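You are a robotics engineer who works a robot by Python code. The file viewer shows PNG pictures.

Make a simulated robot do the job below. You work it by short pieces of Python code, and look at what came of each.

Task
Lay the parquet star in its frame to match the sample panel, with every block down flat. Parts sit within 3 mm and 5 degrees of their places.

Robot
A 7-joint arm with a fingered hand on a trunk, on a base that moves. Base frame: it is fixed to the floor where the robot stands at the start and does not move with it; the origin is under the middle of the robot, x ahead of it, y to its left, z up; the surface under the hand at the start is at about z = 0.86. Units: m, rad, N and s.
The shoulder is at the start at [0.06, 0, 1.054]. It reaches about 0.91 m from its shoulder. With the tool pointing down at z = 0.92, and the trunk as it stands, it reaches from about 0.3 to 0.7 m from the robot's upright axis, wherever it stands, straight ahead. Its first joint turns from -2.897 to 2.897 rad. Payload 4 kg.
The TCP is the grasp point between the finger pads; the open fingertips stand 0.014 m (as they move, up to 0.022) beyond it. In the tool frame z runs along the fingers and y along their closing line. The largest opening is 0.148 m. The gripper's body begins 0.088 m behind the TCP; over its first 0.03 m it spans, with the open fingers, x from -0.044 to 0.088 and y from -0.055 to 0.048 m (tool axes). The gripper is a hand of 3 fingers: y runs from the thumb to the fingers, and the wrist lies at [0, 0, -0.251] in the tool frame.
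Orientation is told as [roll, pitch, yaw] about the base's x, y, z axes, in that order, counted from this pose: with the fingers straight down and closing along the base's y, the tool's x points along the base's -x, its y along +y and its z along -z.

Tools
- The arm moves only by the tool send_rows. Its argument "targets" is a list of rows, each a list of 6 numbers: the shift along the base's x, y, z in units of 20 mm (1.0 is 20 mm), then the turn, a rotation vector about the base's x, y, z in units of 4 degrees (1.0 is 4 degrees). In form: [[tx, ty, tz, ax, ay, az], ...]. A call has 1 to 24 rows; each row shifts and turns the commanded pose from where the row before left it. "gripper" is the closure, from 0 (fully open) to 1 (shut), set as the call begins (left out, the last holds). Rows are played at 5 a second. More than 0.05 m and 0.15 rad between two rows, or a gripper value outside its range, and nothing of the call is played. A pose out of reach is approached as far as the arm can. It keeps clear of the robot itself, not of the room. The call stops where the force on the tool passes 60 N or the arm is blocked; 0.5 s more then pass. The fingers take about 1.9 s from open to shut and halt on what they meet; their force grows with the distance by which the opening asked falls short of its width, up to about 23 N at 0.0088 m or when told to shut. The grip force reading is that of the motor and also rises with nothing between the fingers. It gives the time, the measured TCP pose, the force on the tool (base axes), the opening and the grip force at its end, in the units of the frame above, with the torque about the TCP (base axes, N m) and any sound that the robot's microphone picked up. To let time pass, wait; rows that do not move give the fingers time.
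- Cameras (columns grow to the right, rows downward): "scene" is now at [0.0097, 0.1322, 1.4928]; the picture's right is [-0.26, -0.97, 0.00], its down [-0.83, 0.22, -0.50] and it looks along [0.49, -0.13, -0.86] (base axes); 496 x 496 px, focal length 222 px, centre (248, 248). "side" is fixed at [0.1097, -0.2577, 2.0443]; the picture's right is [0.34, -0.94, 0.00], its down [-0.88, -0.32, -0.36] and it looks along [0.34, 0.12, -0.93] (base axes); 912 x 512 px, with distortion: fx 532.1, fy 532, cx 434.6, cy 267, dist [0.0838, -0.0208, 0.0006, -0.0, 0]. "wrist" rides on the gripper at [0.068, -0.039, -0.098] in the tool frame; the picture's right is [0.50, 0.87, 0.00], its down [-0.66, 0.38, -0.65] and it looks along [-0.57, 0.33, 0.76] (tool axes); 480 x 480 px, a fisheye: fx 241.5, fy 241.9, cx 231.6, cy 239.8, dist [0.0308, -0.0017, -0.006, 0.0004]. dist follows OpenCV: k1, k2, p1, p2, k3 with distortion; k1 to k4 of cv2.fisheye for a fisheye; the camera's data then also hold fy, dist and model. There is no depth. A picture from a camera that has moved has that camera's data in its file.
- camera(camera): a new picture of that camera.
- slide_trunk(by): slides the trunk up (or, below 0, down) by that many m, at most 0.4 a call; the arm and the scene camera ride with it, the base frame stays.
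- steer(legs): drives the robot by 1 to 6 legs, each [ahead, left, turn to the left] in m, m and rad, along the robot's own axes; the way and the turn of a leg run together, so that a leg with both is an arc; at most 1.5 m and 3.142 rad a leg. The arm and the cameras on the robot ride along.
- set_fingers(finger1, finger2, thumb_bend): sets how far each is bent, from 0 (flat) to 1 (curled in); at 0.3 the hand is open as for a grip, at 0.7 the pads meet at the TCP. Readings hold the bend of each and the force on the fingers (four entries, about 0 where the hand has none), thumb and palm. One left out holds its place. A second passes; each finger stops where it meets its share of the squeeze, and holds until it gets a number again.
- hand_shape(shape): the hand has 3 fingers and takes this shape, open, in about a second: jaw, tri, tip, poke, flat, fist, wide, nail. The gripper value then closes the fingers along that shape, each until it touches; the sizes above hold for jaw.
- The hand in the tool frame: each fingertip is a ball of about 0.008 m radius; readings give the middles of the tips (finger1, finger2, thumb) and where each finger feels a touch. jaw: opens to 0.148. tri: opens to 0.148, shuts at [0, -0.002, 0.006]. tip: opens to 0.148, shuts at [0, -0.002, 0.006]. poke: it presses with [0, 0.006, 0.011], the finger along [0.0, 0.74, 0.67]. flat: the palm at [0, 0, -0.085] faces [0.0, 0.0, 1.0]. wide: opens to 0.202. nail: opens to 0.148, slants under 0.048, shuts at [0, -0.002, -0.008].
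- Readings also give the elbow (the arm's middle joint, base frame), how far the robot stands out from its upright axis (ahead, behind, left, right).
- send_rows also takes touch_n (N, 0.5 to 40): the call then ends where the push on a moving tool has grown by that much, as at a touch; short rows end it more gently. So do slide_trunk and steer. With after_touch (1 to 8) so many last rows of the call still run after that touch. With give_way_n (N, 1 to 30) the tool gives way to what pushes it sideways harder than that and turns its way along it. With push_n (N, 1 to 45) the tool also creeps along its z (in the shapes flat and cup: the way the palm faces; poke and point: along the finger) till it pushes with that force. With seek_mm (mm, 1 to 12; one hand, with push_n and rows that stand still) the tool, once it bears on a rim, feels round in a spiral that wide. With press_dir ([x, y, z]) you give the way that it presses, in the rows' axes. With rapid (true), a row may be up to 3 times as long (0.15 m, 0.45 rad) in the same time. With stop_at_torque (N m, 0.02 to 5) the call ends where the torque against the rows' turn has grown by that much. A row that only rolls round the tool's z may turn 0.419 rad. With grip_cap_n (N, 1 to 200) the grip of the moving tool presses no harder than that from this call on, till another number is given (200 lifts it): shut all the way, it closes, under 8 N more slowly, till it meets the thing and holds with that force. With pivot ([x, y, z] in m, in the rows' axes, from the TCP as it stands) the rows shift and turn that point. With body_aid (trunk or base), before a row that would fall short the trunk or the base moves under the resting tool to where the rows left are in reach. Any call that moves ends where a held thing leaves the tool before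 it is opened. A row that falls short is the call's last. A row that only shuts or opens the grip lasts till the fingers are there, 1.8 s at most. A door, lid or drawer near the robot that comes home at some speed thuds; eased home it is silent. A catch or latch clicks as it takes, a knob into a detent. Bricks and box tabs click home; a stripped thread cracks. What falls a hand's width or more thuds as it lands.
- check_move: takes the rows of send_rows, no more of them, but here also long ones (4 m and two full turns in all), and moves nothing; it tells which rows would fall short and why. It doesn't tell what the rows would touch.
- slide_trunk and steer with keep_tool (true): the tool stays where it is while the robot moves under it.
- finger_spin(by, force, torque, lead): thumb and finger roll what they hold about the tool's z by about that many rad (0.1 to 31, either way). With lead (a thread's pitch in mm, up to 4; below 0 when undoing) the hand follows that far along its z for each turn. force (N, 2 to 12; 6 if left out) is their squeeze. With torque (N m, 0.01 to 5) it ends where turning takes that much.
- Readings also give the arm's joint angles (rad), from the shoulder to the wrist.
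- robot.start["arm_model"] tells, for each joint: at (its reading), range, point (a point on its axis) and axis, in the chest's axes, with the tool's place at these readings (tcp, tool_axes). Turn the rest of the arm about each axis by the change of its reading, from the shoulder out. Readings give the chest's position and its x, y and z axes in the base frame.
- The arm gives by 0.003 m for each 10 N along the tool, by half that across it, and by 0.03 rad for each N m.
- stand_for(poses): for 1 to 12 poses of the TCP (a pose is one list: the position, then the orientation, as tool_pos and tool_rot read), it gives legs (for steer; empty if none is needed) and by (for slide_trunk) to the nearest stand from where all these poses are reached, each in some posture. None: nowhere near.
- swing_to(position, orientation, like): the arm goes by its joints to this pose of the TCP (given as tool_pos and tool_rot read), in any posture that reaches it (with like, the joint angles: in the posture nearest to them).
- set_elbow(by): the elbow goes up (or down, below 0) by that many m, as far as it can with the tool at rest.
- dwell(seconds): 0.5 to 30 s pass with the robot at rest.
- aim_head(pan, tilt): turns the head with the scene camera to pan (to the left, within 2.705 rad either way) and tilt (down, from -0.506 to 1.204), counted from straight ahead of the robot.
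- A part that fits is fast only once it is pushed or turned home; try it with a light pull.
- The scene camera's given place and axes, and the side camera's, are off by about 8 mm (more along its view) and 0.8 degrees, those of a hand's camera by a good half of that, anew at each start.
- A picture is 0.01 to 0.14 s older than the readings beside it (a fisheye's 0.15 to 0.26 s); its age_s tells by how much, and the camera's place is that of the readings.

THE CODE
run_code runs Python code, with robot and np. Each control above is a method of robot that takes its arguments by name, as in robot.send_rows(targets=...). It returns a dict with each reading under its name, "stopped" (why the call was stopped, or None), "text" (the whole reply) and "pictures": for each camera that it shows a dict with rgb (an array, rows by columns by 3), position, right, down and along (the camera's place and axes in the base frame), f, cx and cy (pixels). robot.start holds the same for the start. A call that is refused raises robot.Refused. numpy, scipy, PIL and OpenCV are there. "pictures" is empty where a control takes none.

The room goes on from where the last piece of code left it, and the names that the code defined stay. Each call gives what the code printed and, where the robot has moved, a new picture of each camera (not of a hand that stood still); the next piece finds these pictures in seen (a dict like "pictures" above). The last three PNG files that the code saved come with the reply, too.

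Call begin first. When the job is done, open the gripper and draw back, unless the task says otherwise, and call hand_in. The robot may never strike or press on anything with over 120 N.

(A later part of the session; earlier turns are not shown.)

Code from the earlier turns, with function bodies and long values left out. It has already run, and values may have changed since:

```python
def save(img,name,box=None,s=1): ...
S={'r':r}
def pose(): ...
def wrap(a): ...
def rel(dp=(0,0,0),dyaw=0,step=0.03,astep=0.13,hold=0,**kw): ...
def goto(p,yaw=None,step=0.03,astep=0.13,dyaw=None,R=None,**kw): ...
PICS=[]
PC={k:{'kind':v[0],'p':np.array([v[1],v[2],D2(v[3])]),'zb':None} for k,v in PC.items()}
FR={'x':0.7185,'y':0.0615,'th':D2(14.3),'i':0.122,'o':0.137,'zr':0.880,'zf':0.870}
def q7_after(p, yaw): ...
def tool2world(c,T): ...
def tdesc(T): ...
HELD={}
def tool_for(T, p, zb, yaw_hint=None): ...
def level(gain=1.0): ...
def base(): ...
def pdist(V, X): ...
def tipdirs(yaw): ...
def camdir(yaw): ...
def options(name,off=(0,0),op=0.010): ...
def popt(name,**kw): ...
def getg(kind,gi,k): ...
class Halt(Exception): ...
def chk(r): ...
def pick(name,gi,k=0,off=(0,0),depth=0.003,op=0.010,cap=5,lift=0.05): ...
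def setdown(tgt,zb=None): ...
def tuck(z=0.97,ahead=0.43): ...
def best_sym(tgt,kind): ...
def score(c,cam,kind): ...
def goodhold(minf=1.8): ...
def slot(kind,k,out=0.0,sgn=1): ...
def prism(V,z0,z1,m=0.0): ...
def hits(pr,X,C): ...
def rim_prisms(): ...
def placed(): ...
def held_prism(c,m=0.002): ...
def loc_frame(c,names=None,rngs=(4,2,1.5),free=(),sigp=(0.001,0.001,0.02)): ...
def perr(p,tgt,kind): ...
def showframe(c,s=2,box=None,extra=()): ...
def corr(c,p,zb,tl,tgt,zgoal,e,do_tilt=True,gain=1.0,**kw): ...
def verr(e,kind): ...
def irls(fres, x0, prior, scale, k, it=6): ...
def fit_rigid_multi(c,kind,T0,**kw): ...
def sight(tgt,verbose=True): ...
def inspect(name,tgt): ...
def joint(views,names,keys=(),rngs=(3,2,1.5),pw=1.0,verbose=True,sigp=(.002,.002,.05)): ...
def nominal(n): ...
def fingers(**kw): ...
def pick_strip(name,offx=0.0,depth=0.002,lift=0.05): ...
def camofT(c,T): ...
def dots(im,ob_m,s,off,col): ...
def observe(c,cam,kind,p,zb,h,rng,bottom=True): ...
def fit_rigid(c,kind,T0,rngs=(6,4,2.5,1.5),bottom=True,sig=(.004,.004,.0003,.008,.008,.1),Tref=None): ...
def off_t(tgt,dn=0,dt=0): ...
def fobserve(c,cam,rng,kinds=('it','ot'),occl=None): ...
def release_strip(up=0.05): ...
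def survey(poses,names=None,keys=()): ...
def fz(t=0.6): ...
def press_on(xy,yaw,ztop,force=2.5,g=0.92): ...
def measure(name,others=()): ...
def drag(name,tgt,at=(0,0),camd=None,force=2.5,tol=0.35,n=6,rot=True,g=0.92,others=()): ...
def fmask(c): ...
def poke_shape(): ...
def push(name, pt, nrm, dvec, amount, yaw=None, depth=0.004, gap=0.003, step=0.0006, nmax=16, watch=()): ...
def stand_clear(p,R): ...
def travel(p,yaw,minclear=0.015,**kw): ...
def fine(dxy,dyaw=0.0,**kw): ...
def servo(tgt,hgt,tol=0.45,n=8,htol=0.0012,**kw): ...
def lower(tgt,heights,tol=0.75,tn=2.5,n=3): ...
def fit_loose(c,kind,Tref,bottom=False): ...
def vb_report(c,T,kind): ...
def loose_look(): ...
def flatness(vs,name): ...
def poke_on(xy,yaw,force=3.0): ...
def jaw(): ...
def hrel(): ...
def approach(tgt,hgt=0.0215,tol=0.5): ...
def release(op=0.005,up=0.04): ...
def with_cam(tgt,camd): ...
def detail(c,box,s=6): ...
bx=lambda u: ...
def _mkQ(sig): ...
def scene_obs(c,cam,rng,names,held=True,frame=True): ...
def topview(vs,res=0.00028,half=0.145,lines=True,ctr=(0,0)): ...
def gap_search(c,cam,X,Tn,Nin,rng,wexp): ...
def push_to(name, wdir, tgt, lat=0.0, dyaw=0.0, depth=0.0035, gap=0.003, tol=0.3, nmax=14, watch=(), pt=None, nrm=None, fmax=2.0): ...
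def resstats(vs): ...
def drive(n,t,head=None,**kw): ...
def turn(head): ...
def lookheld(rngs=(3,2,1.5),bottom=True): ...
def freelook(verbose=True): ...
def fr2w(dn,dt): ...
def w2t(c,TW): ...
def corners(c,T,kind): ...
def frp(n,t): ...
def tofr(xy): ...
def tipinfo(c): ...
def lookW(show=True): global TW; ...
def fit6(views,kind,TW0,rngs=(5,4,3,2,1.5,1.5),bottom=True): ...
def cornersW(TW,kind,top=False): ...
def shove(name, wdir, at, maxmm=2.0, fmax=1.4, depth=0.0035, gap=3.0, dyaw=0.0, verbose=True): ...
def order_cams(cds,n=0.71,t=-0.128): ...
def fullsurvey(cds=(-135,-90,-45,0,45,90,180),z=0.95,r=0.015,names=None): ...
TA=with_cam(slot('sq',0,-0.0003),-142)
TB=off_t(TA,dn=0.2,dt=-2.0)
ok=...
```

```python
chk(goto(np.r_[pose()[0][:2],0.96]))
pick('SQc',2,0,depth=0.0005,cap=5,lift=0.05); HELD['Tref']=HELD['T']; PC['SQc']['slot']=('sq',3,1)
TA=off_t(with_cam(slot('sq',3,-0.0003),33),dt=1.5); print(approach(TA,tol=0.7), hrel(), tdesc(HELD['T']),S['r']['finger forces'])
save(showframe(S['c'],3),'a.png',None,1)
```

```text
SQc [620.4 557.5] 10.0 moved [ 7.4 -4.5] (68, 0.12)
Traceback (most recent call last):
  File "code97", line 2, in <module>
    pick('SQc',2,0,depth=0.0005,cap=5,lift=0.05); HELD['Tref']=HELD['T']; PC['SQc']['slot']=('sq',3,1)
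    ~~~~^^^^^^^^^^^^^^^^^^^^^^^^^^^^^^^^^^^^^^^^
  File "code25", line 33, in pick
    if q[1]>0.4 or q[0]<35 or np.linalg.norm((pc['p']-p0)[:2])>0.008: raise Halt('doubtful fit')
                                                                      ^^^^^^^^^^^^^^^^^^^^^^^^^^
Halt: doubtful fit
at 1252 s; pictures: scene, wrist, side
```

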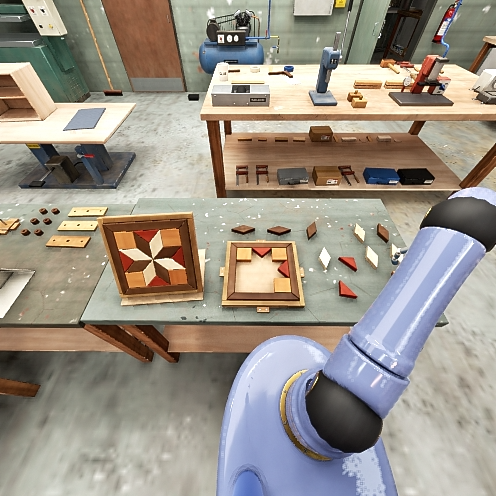

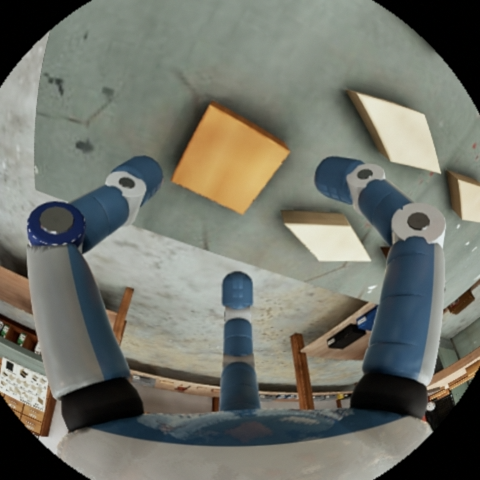

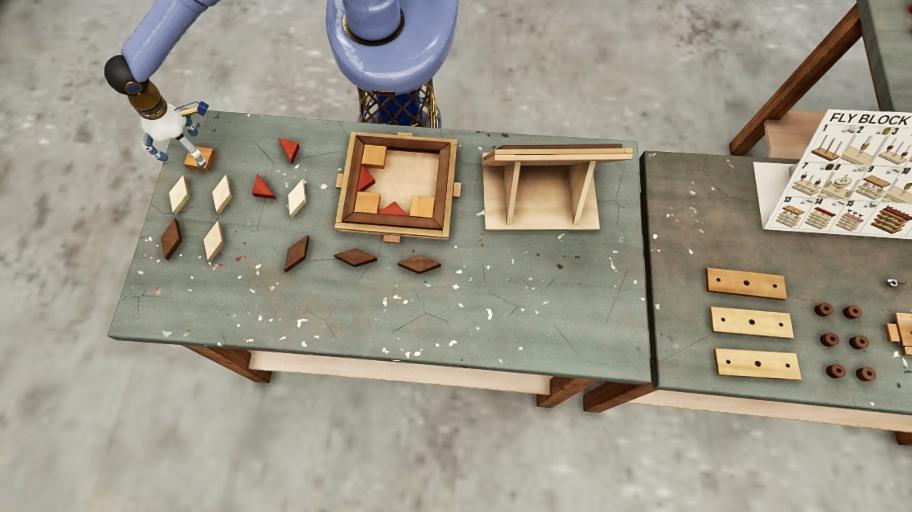

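```python
pick('SQc',2,0,depth=0.0005,cap=5,lift=0.05); HELD['Tref']=HELD['T']; PC['SQc']['slot']=('sq',3,1)
TA=off_t(with_cam(slot('sq',3,-0.0003),33),dt=1.5); print(approach(TA,tol=0.7), hrel(), tdesc(HELD['T']),S['r']['finger forces'])
save(showframe(S['c'],3),'a.png',None,1)
```

```text
SQc [620.6 553.8] 10.0 moved [ 0.2 -3.7] (88, 0.19)
  at grip: off [-0.  -0.4  0.1] 0.2 (88, 0.17)
  held in hand t=[ 0.1 -0.4 23.3] rpy=[  0.   -0.3 -89.6] (96, 0.12, 0.64) ff [5.7 5.6 1.4] r [38.1 39.2 34.7]
  err [ 0.67 -0.29 -0.13] h 29.7 tilt [ 0.2 -0.7] (68, 0.23, 0.74) (44, 311, 0.16)
  err [ 0.3   0.33 -0.28] h 20.8 tilt [ 0.3 -0.8] (69, 0.22, 0.71) (43, 253, 0.19)
True 0.011935663255691578 in hand t=[-0.2  0.6 23.6] rpy=[  0.2  -0.8 -90.2] [5.4, 5.3, 0.0, 0.0, 1.2, 0.1]
at 1274 s; pictures: scene, wrist, side, a.png
```

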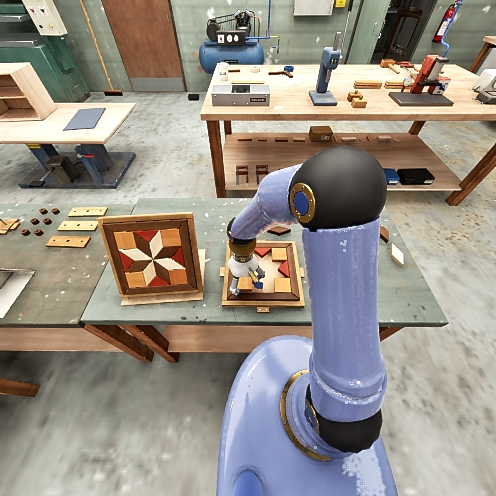

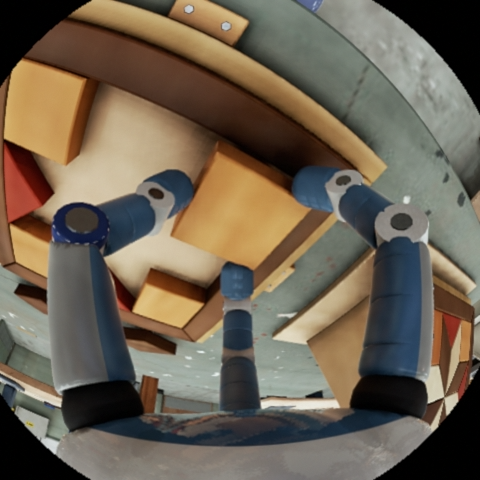

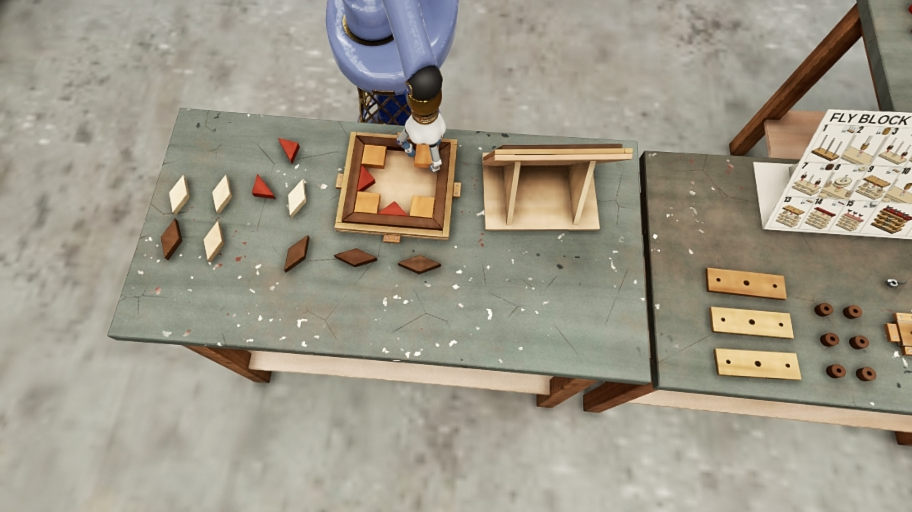

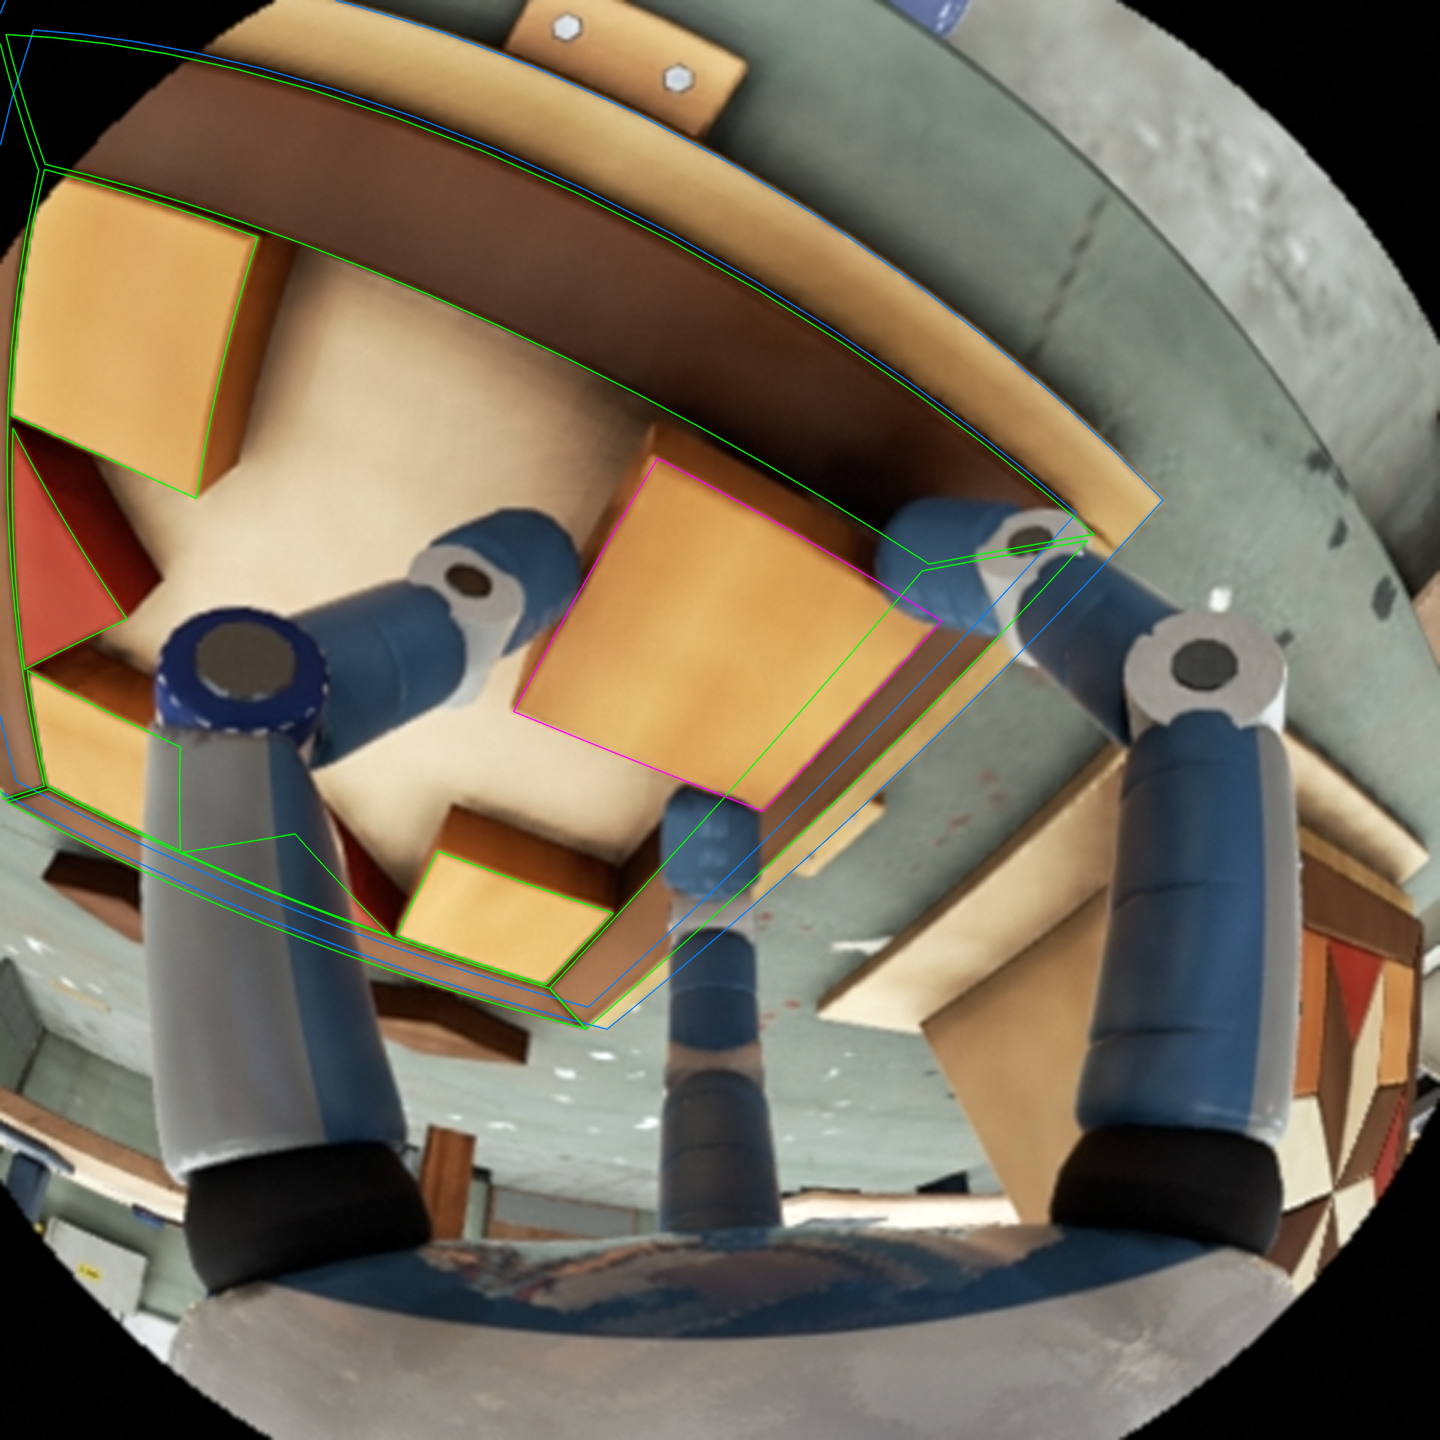

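```python
TB=off_t(TA,dn=0.3,dt=0.0)
ok=lower(TA,[0.0155],tol=0.8)
if ok: ok=lower(TB,[hrel()],tol=0.7,n=3)
print(ok,S['r']['finger forces'],S['r']['mean force'])
if ok:
    release(); PC['SQc']['p']=off_t(TA,dt=-1.5); c=inspect('SQc',nominal('SQc')); save(showframe(c,3),'a.png',None,1)
for n in ('T1','T2'): popt(n)
```

```text
err [ 0.12  0.06 -0.29] h 16.2 tilt [ 0.4 -0.8] (68, 0.23, 0.71) (44, 232, 0.19)
  err [-0.58 -0.3  -0.32] h 12.2 tilt [ 0.4 -0.8] (68, 0.23, 0.66) (40, 220, 0.19)
  err [ 0.31  0.54 -0.24] h 11.8 tilt [ 0.4 -0.9] (68, 0.24, 0.7) (42, 221, 0.2)
  err [ 0.26 -0.43  0.33] h 11.5 tilt [ 0.4 -0.8] (68, 0.24, 0.67) (41, 213, 0.21)
True [5.4, 5.3, 0.1, 0.1, 1.1, 0.0] [-0.33, -0.45, -0.38]
  SQc lies at [ 0.34  0.34 -0.24] free fit: h 0.1 tilt [-0.6 -0.2] (51, 420, 0.17) (66, 0.14)
T1 {'gi': 0.0, 'k': 0.0, 'yaw': -130.0, 'cam': 68.0, 'clear': 60.0, 'q7': -2.53}
T1 {'gi': 0.0, 'k': 1.0, 'yaw': -10.0, 'cam': -172.0, 'clear': 60.0, 'q7': 1.65}
T1 {'gi': 0.0, 'k': 2.0, 'yaw': 110.0, 'cam': -52.0, 'clear': 60.0, 'q7': -0.44}
T2 {'gi': 0.0, 'k': 0.0, 'yaw': 57.0, 'cam': -104.0, 'clear': 35.1, 'q7': 0.5}
T2 {'gi': 0.0, 'k': 1.0, 'yaw': 177.0, 'cam': 16.0, 'clear': 35.1, 'q7': -1.59}
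T2 {'gi': 0.0, 'k': 2.0, 'yaw': -63.0, 'cam': 136.0, 'clear': 35.1, 'q7': 2.6}
at 1283 s; pictures: scene, wrist, side, a.png
```

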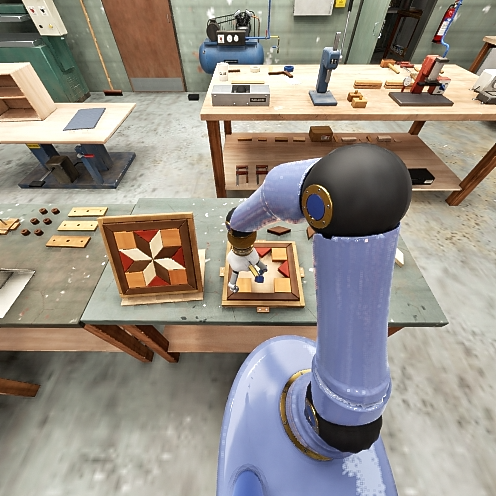

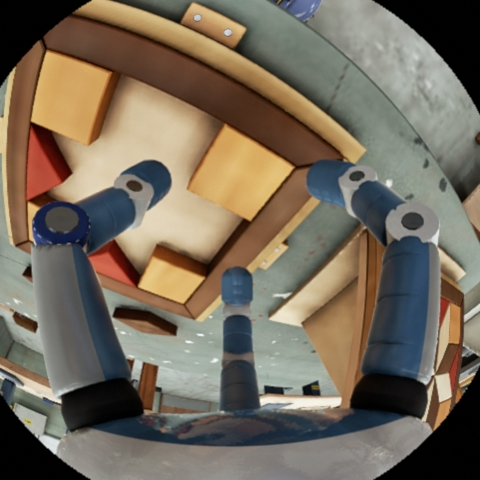

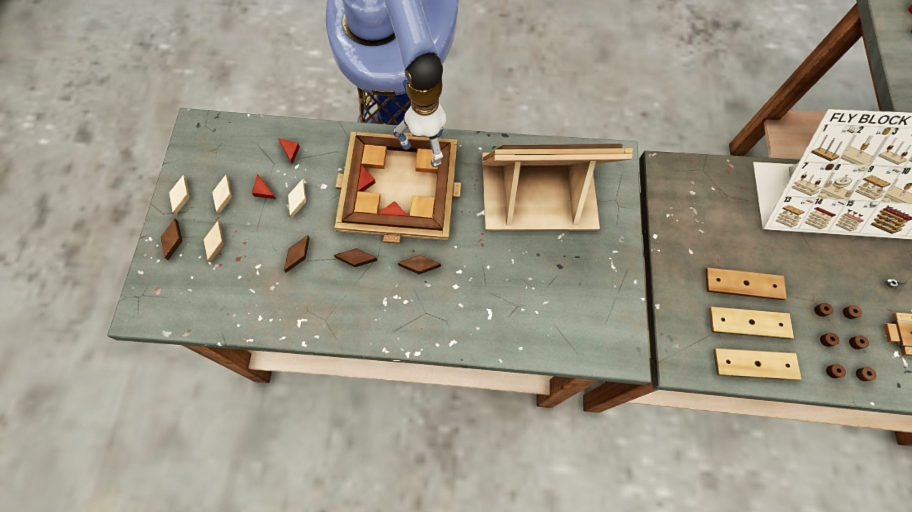

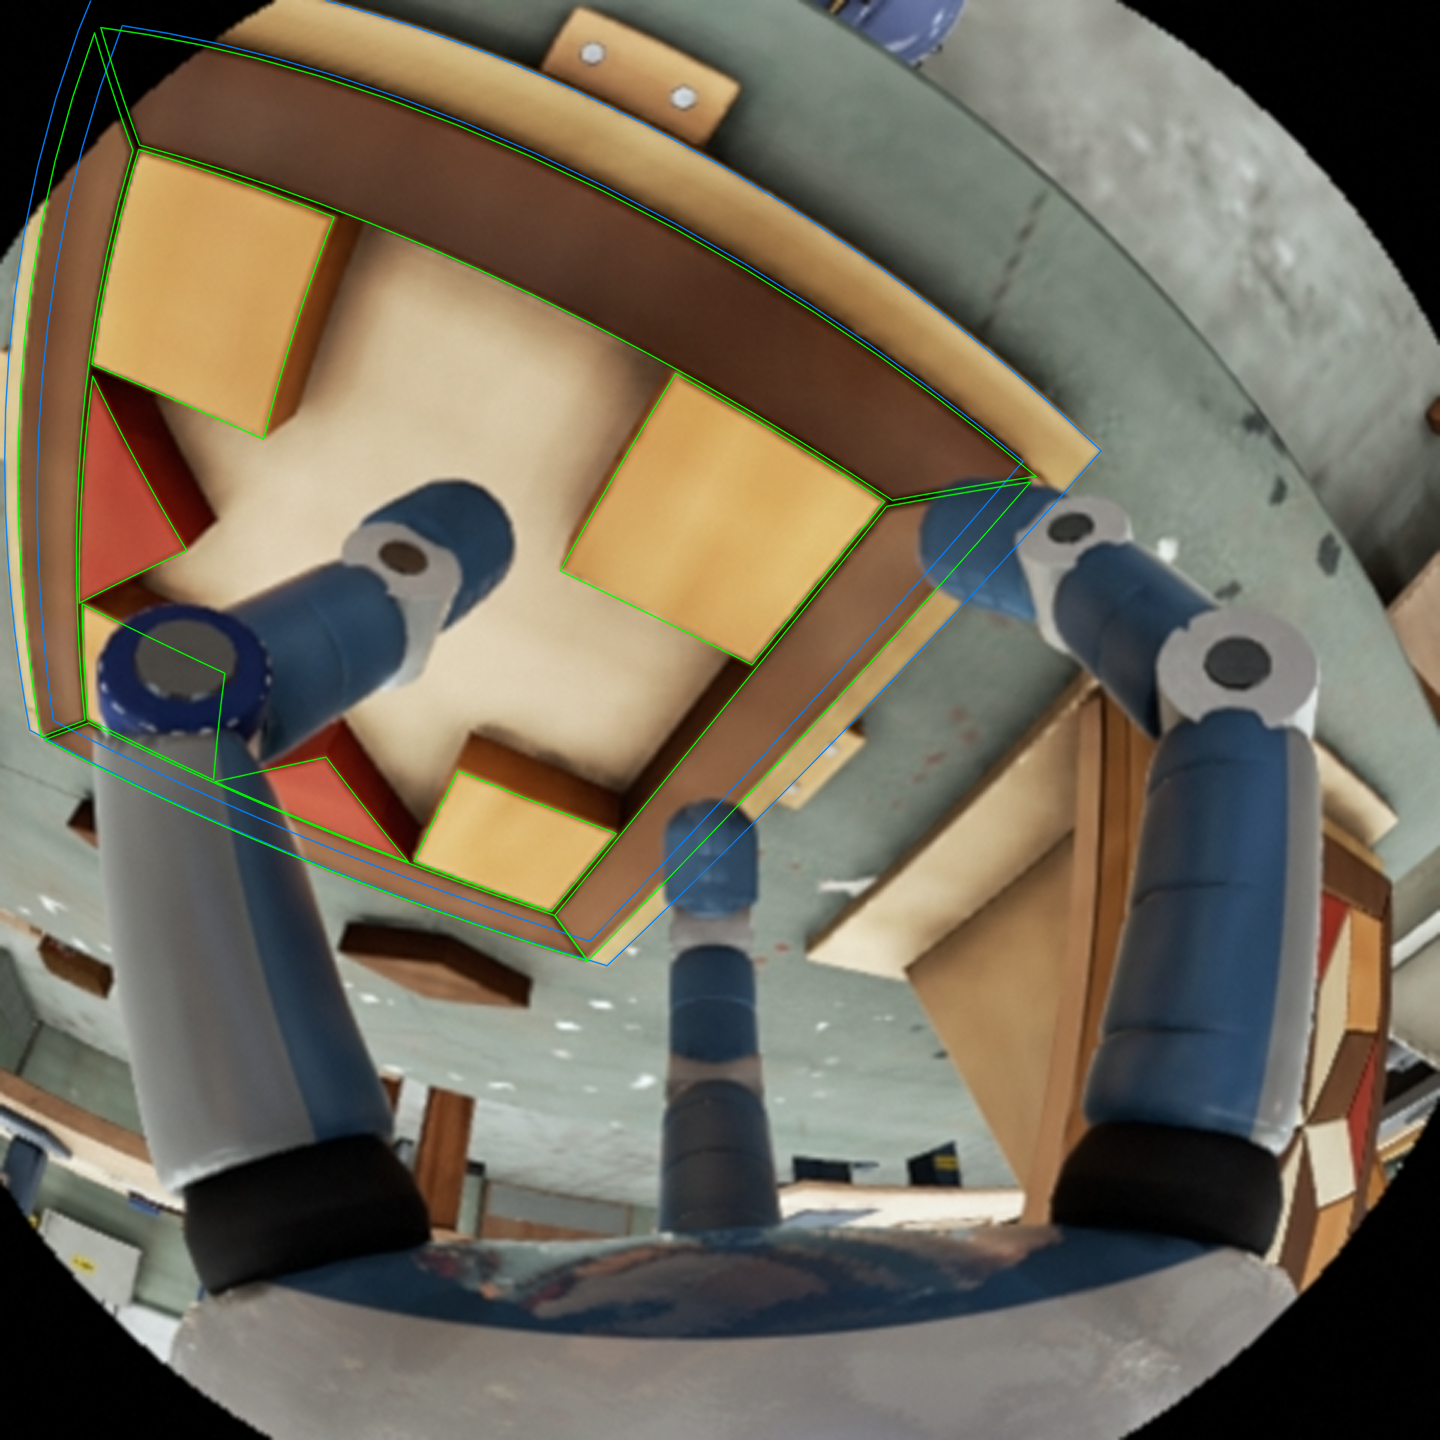

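```python
shove('SQd',(0,-1),(-63,-68),fmax=1.1)
shove('SQd',(-1,0),(-68,-67),fmax=1.1)
shove('SQa',(-1,0),(-68,63),fmax=1.1)
shove('SQa',(0,1),(-63,68),fmax=1.1)
shove('SQb',(0,1),(67,68),fmax=1.1)
print(S['r']['joint angles'])
for w,at in(((1,0),(30,63)),((1,0),(30,-67))):
    for dy in(-0.5,0,0.5): print(at,dy,np.round(q7_after(frp(*at),wrap(FR['th']-np.pi/2+dy)),2))
```

```text
shove SQd (0, -1) [0.0, 0.0, 0.0, 0.1, 0.5, 0.6, 1.5] past contact 1.9 now [ 0.96 -0.55 -0.07] (51, 309, 0.19)
  shove SQd (-1, 0) [0.0, 0.0, 0.1, 0.0, 0.2, 0.3, 0.6, 0.7, 1.7] past contact 1.6 now [-0.8  -0.66  0.38] (65, 343, 0.17)
  shove SQa (-1, 0) [0.0, 0.0, 0.0, 0.2, 0.2, 0.3, 0.9, 1.9] past contact 2.6 now [-0.51 -0.5   0.24] (52, 343, 0.2)
  shove SQa (0, 1) [0.0, 0.0, 0.0, 0.3, 0.1, 0.5, 1.0, 2.3] past contact 2.1 now [-0.85  0.62  0.31] (63, 401, 0.19)
  shove SQb (0, 1) [0.1, 0.1, 0.0, 0.0, 0.0, 0.2, 0.5, 0.7, 1.6] past contact 1.5 now [-0.35  0.53  0.28] (50, 309, 0.23)
[-0.712, 0.428, -0.599, 2.21, 0.426, 0.613, 1.381]
(30, 63) -0.5 [ 4.21 -2.93]
(30, 63) 0 [-1.57  2.85]
(30, 63) 0.5 [-1.07  2.35]
(30, -67) -0.5 [ 4.21 -2.62]
(30, -67) 0 [ 4.71 -3.12]
(30, -67) 0.5 [-1.07  2.66]
at 1365 s; pictures: scene, wrist, side
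```

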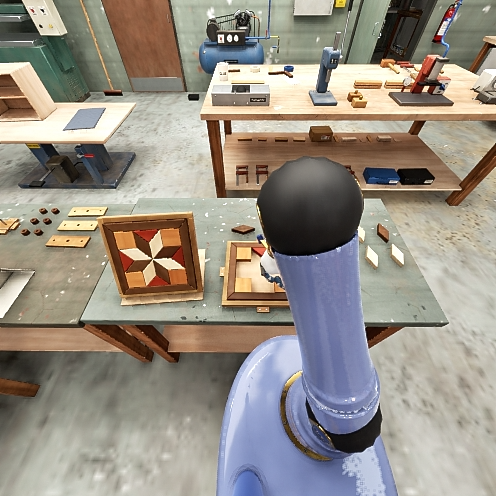

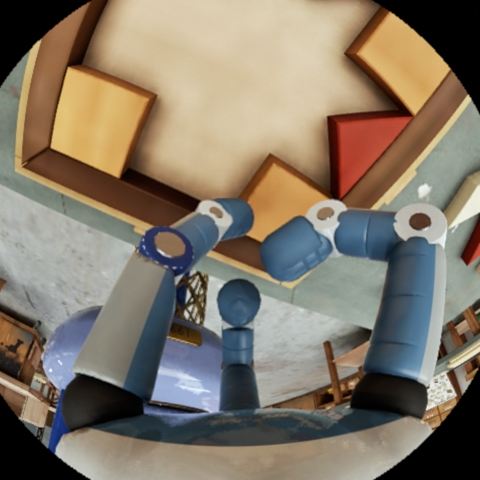

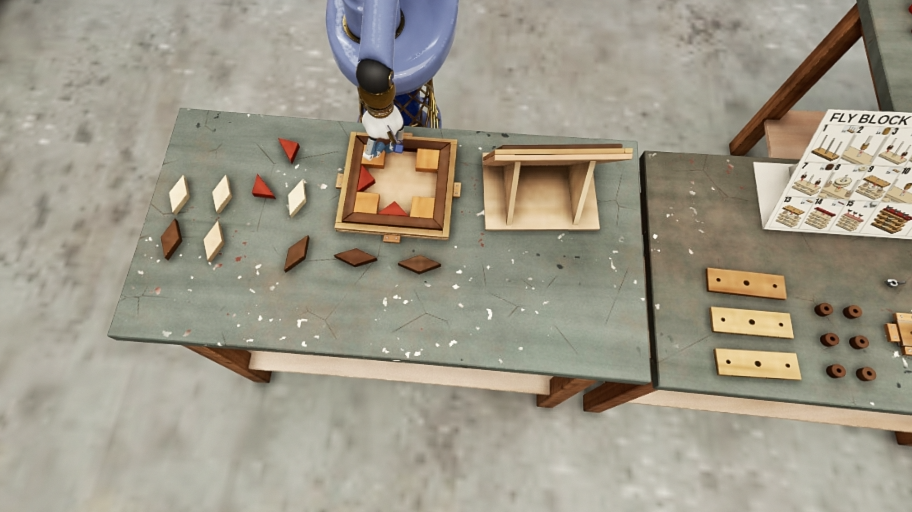

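```python
push_to('T4',(1,1),off_t(nominal('T4'),0.1,0.8))
shove('SQb',(1,0),(68,63),fmax=1.1,dyaw=0.4)
shove('SQc',(1,0),(68,-67),fmax=1.1,dyaw=-0.45)
shove('SQc',(0,-1),(67,-68),fmax=1.1)
jaw(); vs=fullsurvey(); save(topview(vs),'top.png',None,1)
```

```text
pushed T4 need 1.7 [0.01, 0.06, 0.66, 0.75, 1.45] F [0.04, -0.33, 0.21] (28, 378, 0.22)
  now T4 [-0.07  0.61  0.48] (76, 486, 0.27)
  shove SQb (1, 0) [0.1, 0.0, 0.1, 0.0, 0.1, 0.3, 0.8, 1.6] past contact 1.5 now [0.32 0.45 0.03] (31, 361, 0.25)
  shove SQc (1, 0) [0.0, 0.0, 0.0, 0.0, 0.4, 0.9, 1.6] past contact 1.5 now [0.75 0.38 0.37] (47, 299, 0.21)
  shove SQc (0, -1) [0.0, 0.0, 0.0, 0.1, 0.2, 0.6, 1.0, 1.9] past contact 2.7 now [ 0.49 -1.24  0.52] (65, 382, 0.21)
  med 0.291 4977 SQa[-0.7  0.5  0.1] SQb[0.6 0.7 0.2] SQc[ 0.5 -0.9  0.5] SQd[-0.7 -0.6  0.2] T3[-0.6  0.5  0.4] T4[-0.3  0.8  0.2] S1[-0.6 -1.3 -0.1] S2[-0.7  0.3  0. ] S3[-0.5 -0.3  0. ] S4[ 0.4 -0.6  0.1]
at 1450 s; pictures: scene, wrist, side, top.png
```

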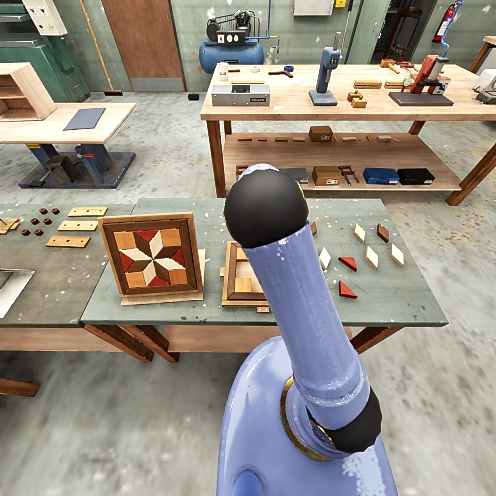

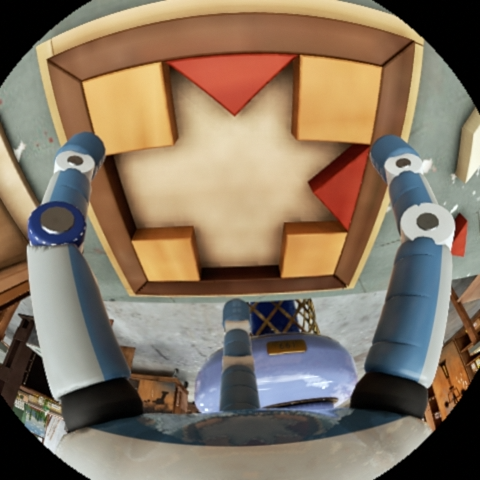

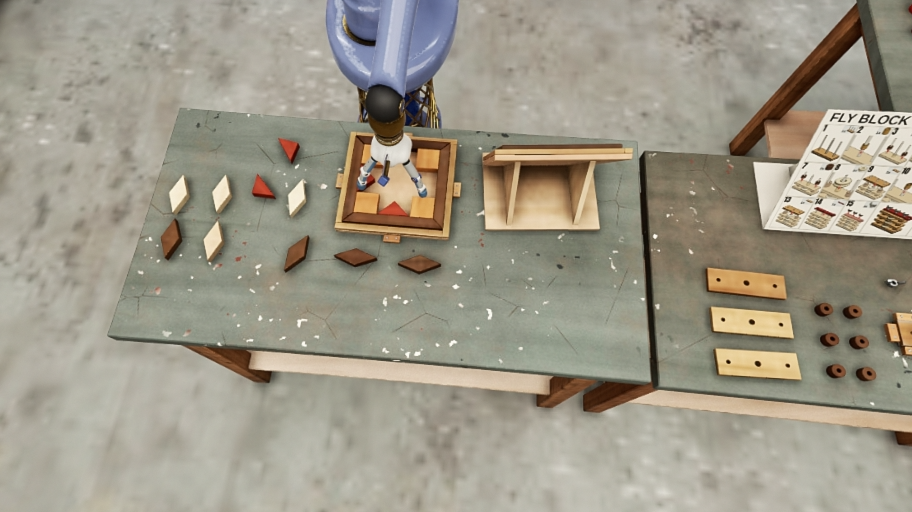

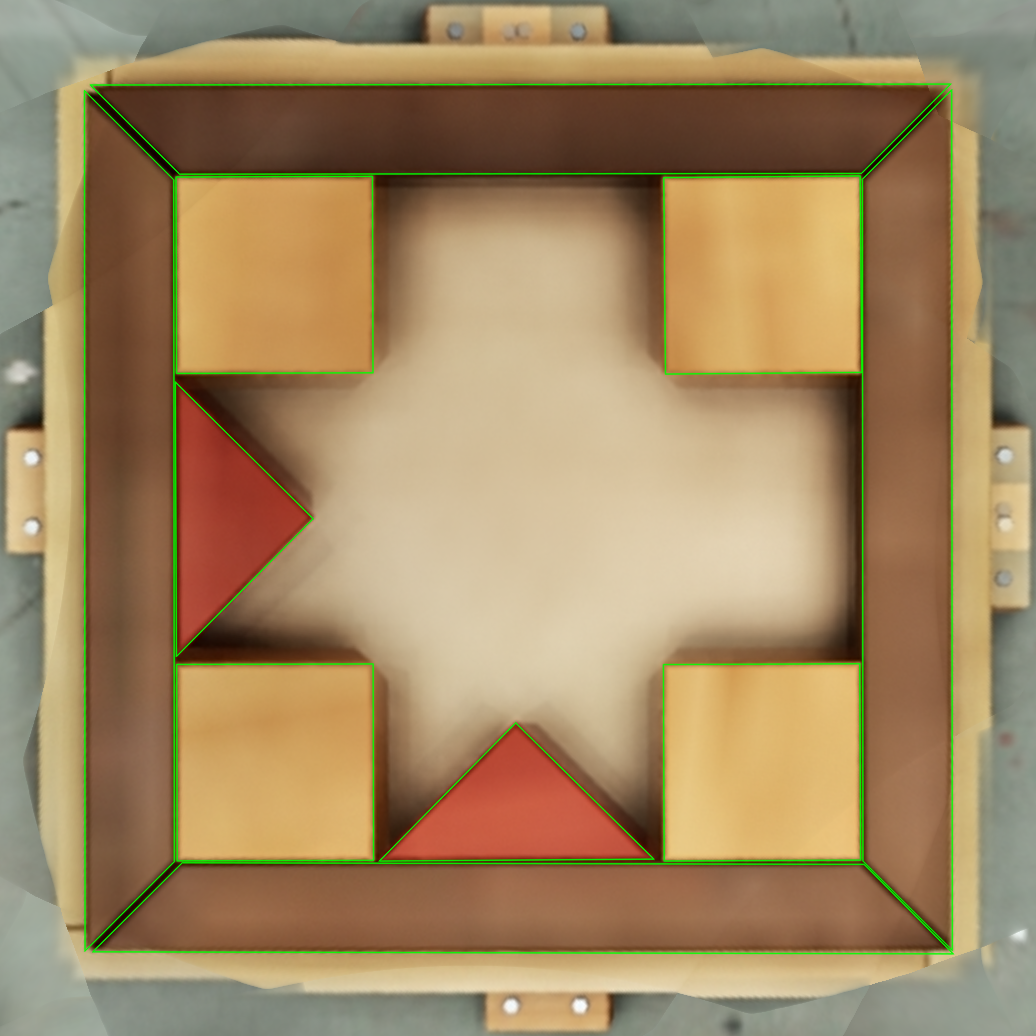

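```python
def pick2(name,gi,k=0,**kw):
    try: pick(name,gi,k,**kw)
    except Halt as e:
        if 'doubtful fit' not in str(e): raise
        print('  second look'); pick(name,gi,k,**kw)
chk(goto(np.r_[pose()[0][:2],0.96]))
pick2('T2',0,0,depth=0.0005,cap=5,lift=0.05); goodhold(); HELD['Tref']=HELD['T']; PC['T2']['slot']=('tr',0,1)
TA=slot('tr',0,-0.0002); print(approach(TA,tol=0.6), hrel(), tdesc(HELD['T']),S['r']['finger forces'])
save(showframe(S['c'],3),'a.png',None,1)
```

```text
T2 [604.1 363.9] 57.4 moved [-0.8  3. ] (100, 0.17)
  at grip: off [ 0.2 -0.1  0.4] 0.2 (102, 0.12)
  held in hand t=[  1.2 -17.3  23.1] rpy=[-0.4 -0.1  1.1] (65, 0.44, 0.52) ff [3.6 4.2 4.6] r [21.8 20.5 23.7]
Traceback (most recent call last):
  File "code102", line 7, in <module>
    pick2('T2',0,0,depth=0.0005,cap=5,lift=0.05); goodhold(); HELD['Tref']=HELD['T']; PC['T2']['slot']=('tr',0,1)
    ~~~~~^^^^^^^^^^^^^^^^^^^^^^^^^^^^^^^^^^^^^^^
  File "code102", line 2, in pick2
    try: pick(name,gi,k,**kw)
         ~~~~^^^^^^^^^^^^^^^^
  File "code25", line 50, in pick
    if q[1]>0.4 or abs(HELD['T'][1][2]-T0[1][2])>0.004 or S['r']['grip_force']<cap*0.5: raise Halt('doubtful hold')
                                                                                        ^^^^^^^^^^^^^^^^^^^^^^^^^^^
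Halt: doubtful hold
at 1463 s; pictures: scene, wrist, side
```

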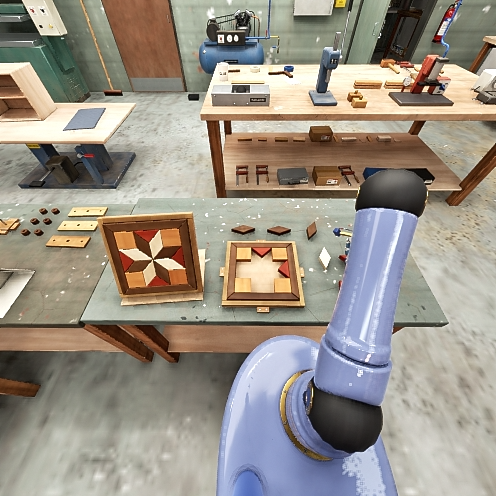

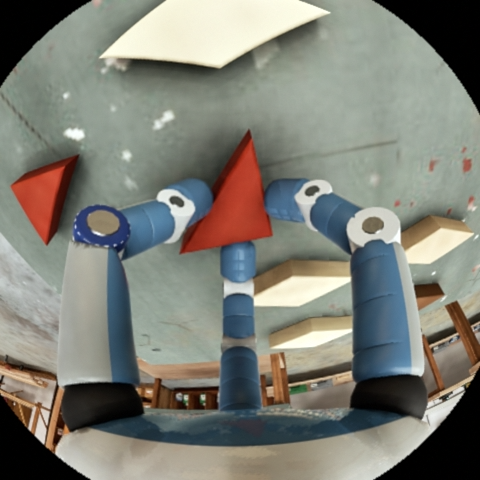

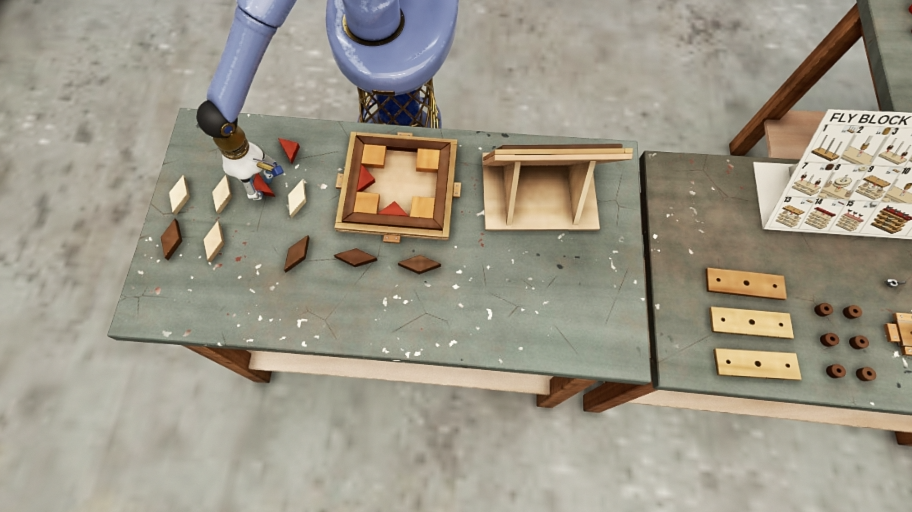

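```python
chk(rel([0,0,0.05],step=0.015)); goodhold(); HELD['Tref']=HELD['T']; PC['T2']['slot']=('tr',0,1)
TA=slot('tr',0,-0.0002); print(approach(TA,tol=0.6), hrel(), tdesc(HELD['T']),S['r']['finger forces'])
save(showframe(S['c'],3),'a.png',None,1)
```

```text
err [ 1.96 -0.33  0.25] h 28.7 tilt [-0.6  0.3] (49, 0.52, 0.49) (61, 412, 0.36)
  err [-0.14  0.32 -0.19] h 22.1 tilt [-0.5  0.3] (49, 0.42, 0.48) (49, 401, 0.37)
True 0.01240589443222254 in hand t=[  1.4 -17.8  23.1] rpy=[-0.3  0.   0.9] [3.7, 3.5, 0.2, 0.0, 5.1, 0.0]
at 1471 s; pictures: scene, wrist, side, a.png
```

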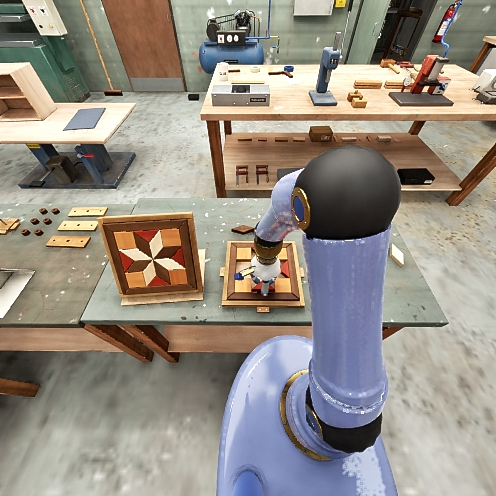

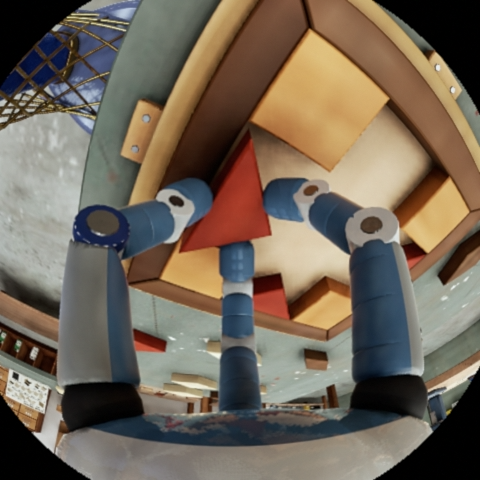

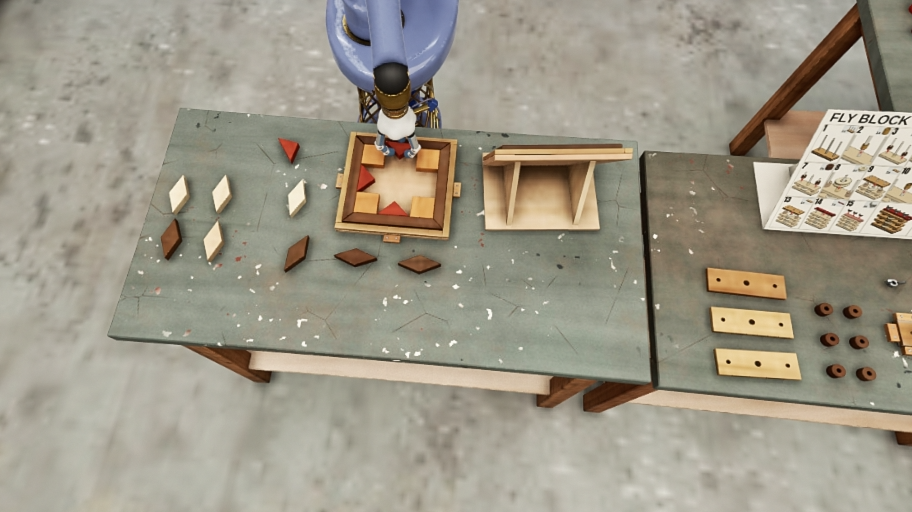

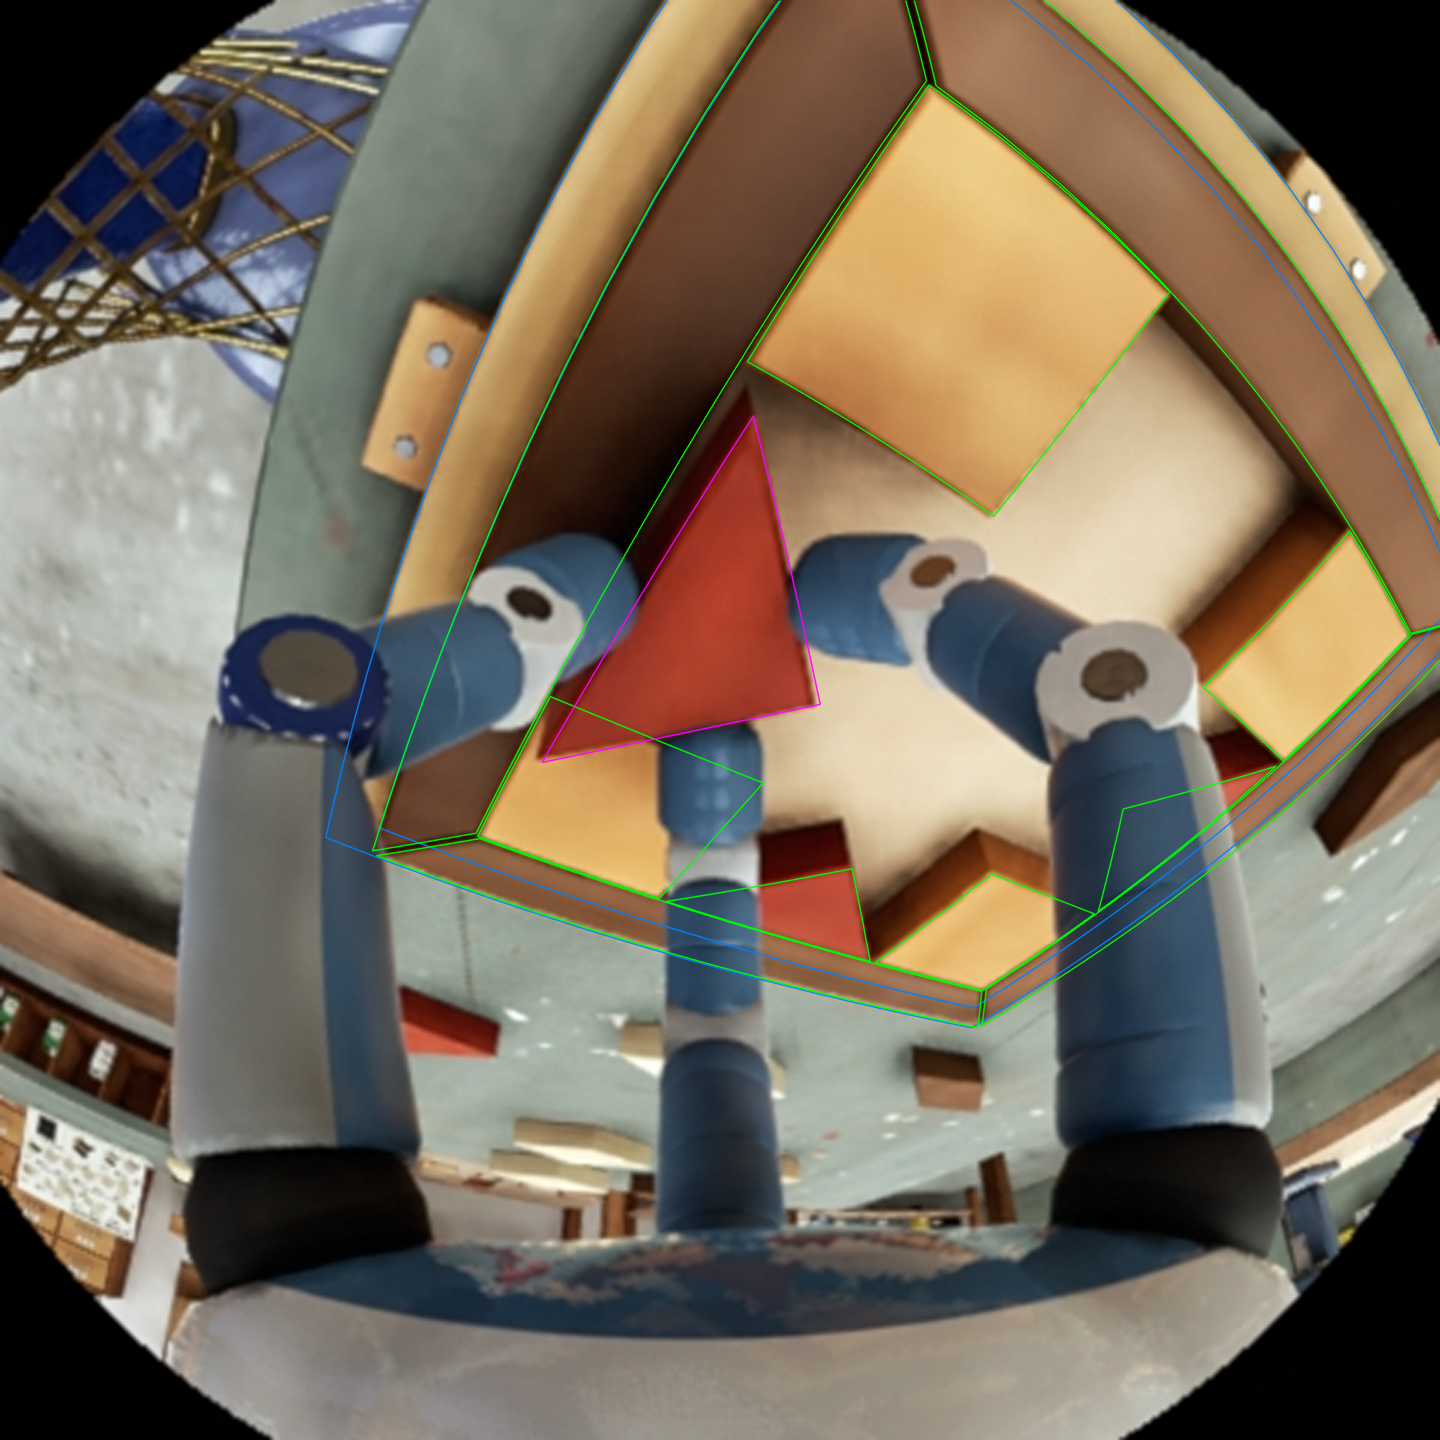

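```python
c=S['c']
for bottom in(False,True):
    T=HELD['T']
    for i in range(3):
        T,q,cm=fit_rigid(c,'tr',T,(2.5,1.5),Tref=T,bottom=bottom,sig=(.004,.004,.003,.008,.008,.1))
    p,zb,tl=tool2world(c,T); print(bottom,tdesc(T),q,round(score(c,cm,'tr'),2),perr(p,TA,'tr').round(2),round((zb-FR['zf'])*1000,1))
# same on the pictures at the pick
for pc_ in PICS[-8:]:
    T=HELD['T']
    for i in range(3):
        T,q,cm=fit_rigid(pc_,'tr',T,(3,2,1.5),Tref=T,bottom=True,sig=(.004,.004,.003,.008,.008,.1))
    print(pc_['id'],round(pc_['tool'][0][2],4),tdesc(T),q,round(score(pc_,cm,'tr'),2),pc_['tips'][:,2]*1000)
```

```text
False in hand t=[  1.1 -17.4  23.8] rpy=[0.2 0.1 0.9] (46, 0.37) 0.51 [-0.46  0.55 -0.24] 21.3
True in hand t=[  1.3 -17.7  23.5] rpy=[-0.1  0.1  0.8] (59, 0.42) 0.5 [-0.2   0.42 -0.29] 21.7
438 0.9496 in hand t=[  3.2 -15.4  22.9] rpy=[-0.3  0.  -3.8] (12, 0.51) 0.07 [6.5 5.1 6.3]
439 0.9502 in hand t=[  2.1 -18.3  23.3] rpy=[-0.2  0.   3.4] (4, 0.15) 0.01 [6.5 5.1 6.3]
440 0.9244 in hand t=[  3.7 -19.8  16.3] rpy=[-0.2 -0.1  0.6] (43, 0.2) 0.2 [6.3 6.  5.5]
441 0.8857 in hand t=[ -0.1 -16.7  24.3] rpy=[-0.8  0.1  0.2] (100, 0.11) 0.89 [6.3 6.  5.5]
442 0.8846 in hand t=[ -0.2 -16.7  23.1] rpy=[-0.7  0.1  0.2] (102, 0.12) 0.9 [6.3 6.  5.5]
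443 0.8971 in hand t=[  1.1 -17.1  23.5] rpy=[-0.3  0.1  1.2] (64, 0.37) 0.52 [5.4 6.  5.2]
444 0.9244 in hand t=[  0.9 -17.4  24.1] rpy=[-0.2  0.2  0.8] (61, 0.33) 0.48 [6.9 6.3 5.2]
445 0.9178 in hand t=[  1.3 -17.7  23.5] rpy=[-0.2  0.1  0.8] (58, 0.41) 0.5 [6.9 6.3 5.2]
at 1471 s; pictures: none, as the robot has not moved
```

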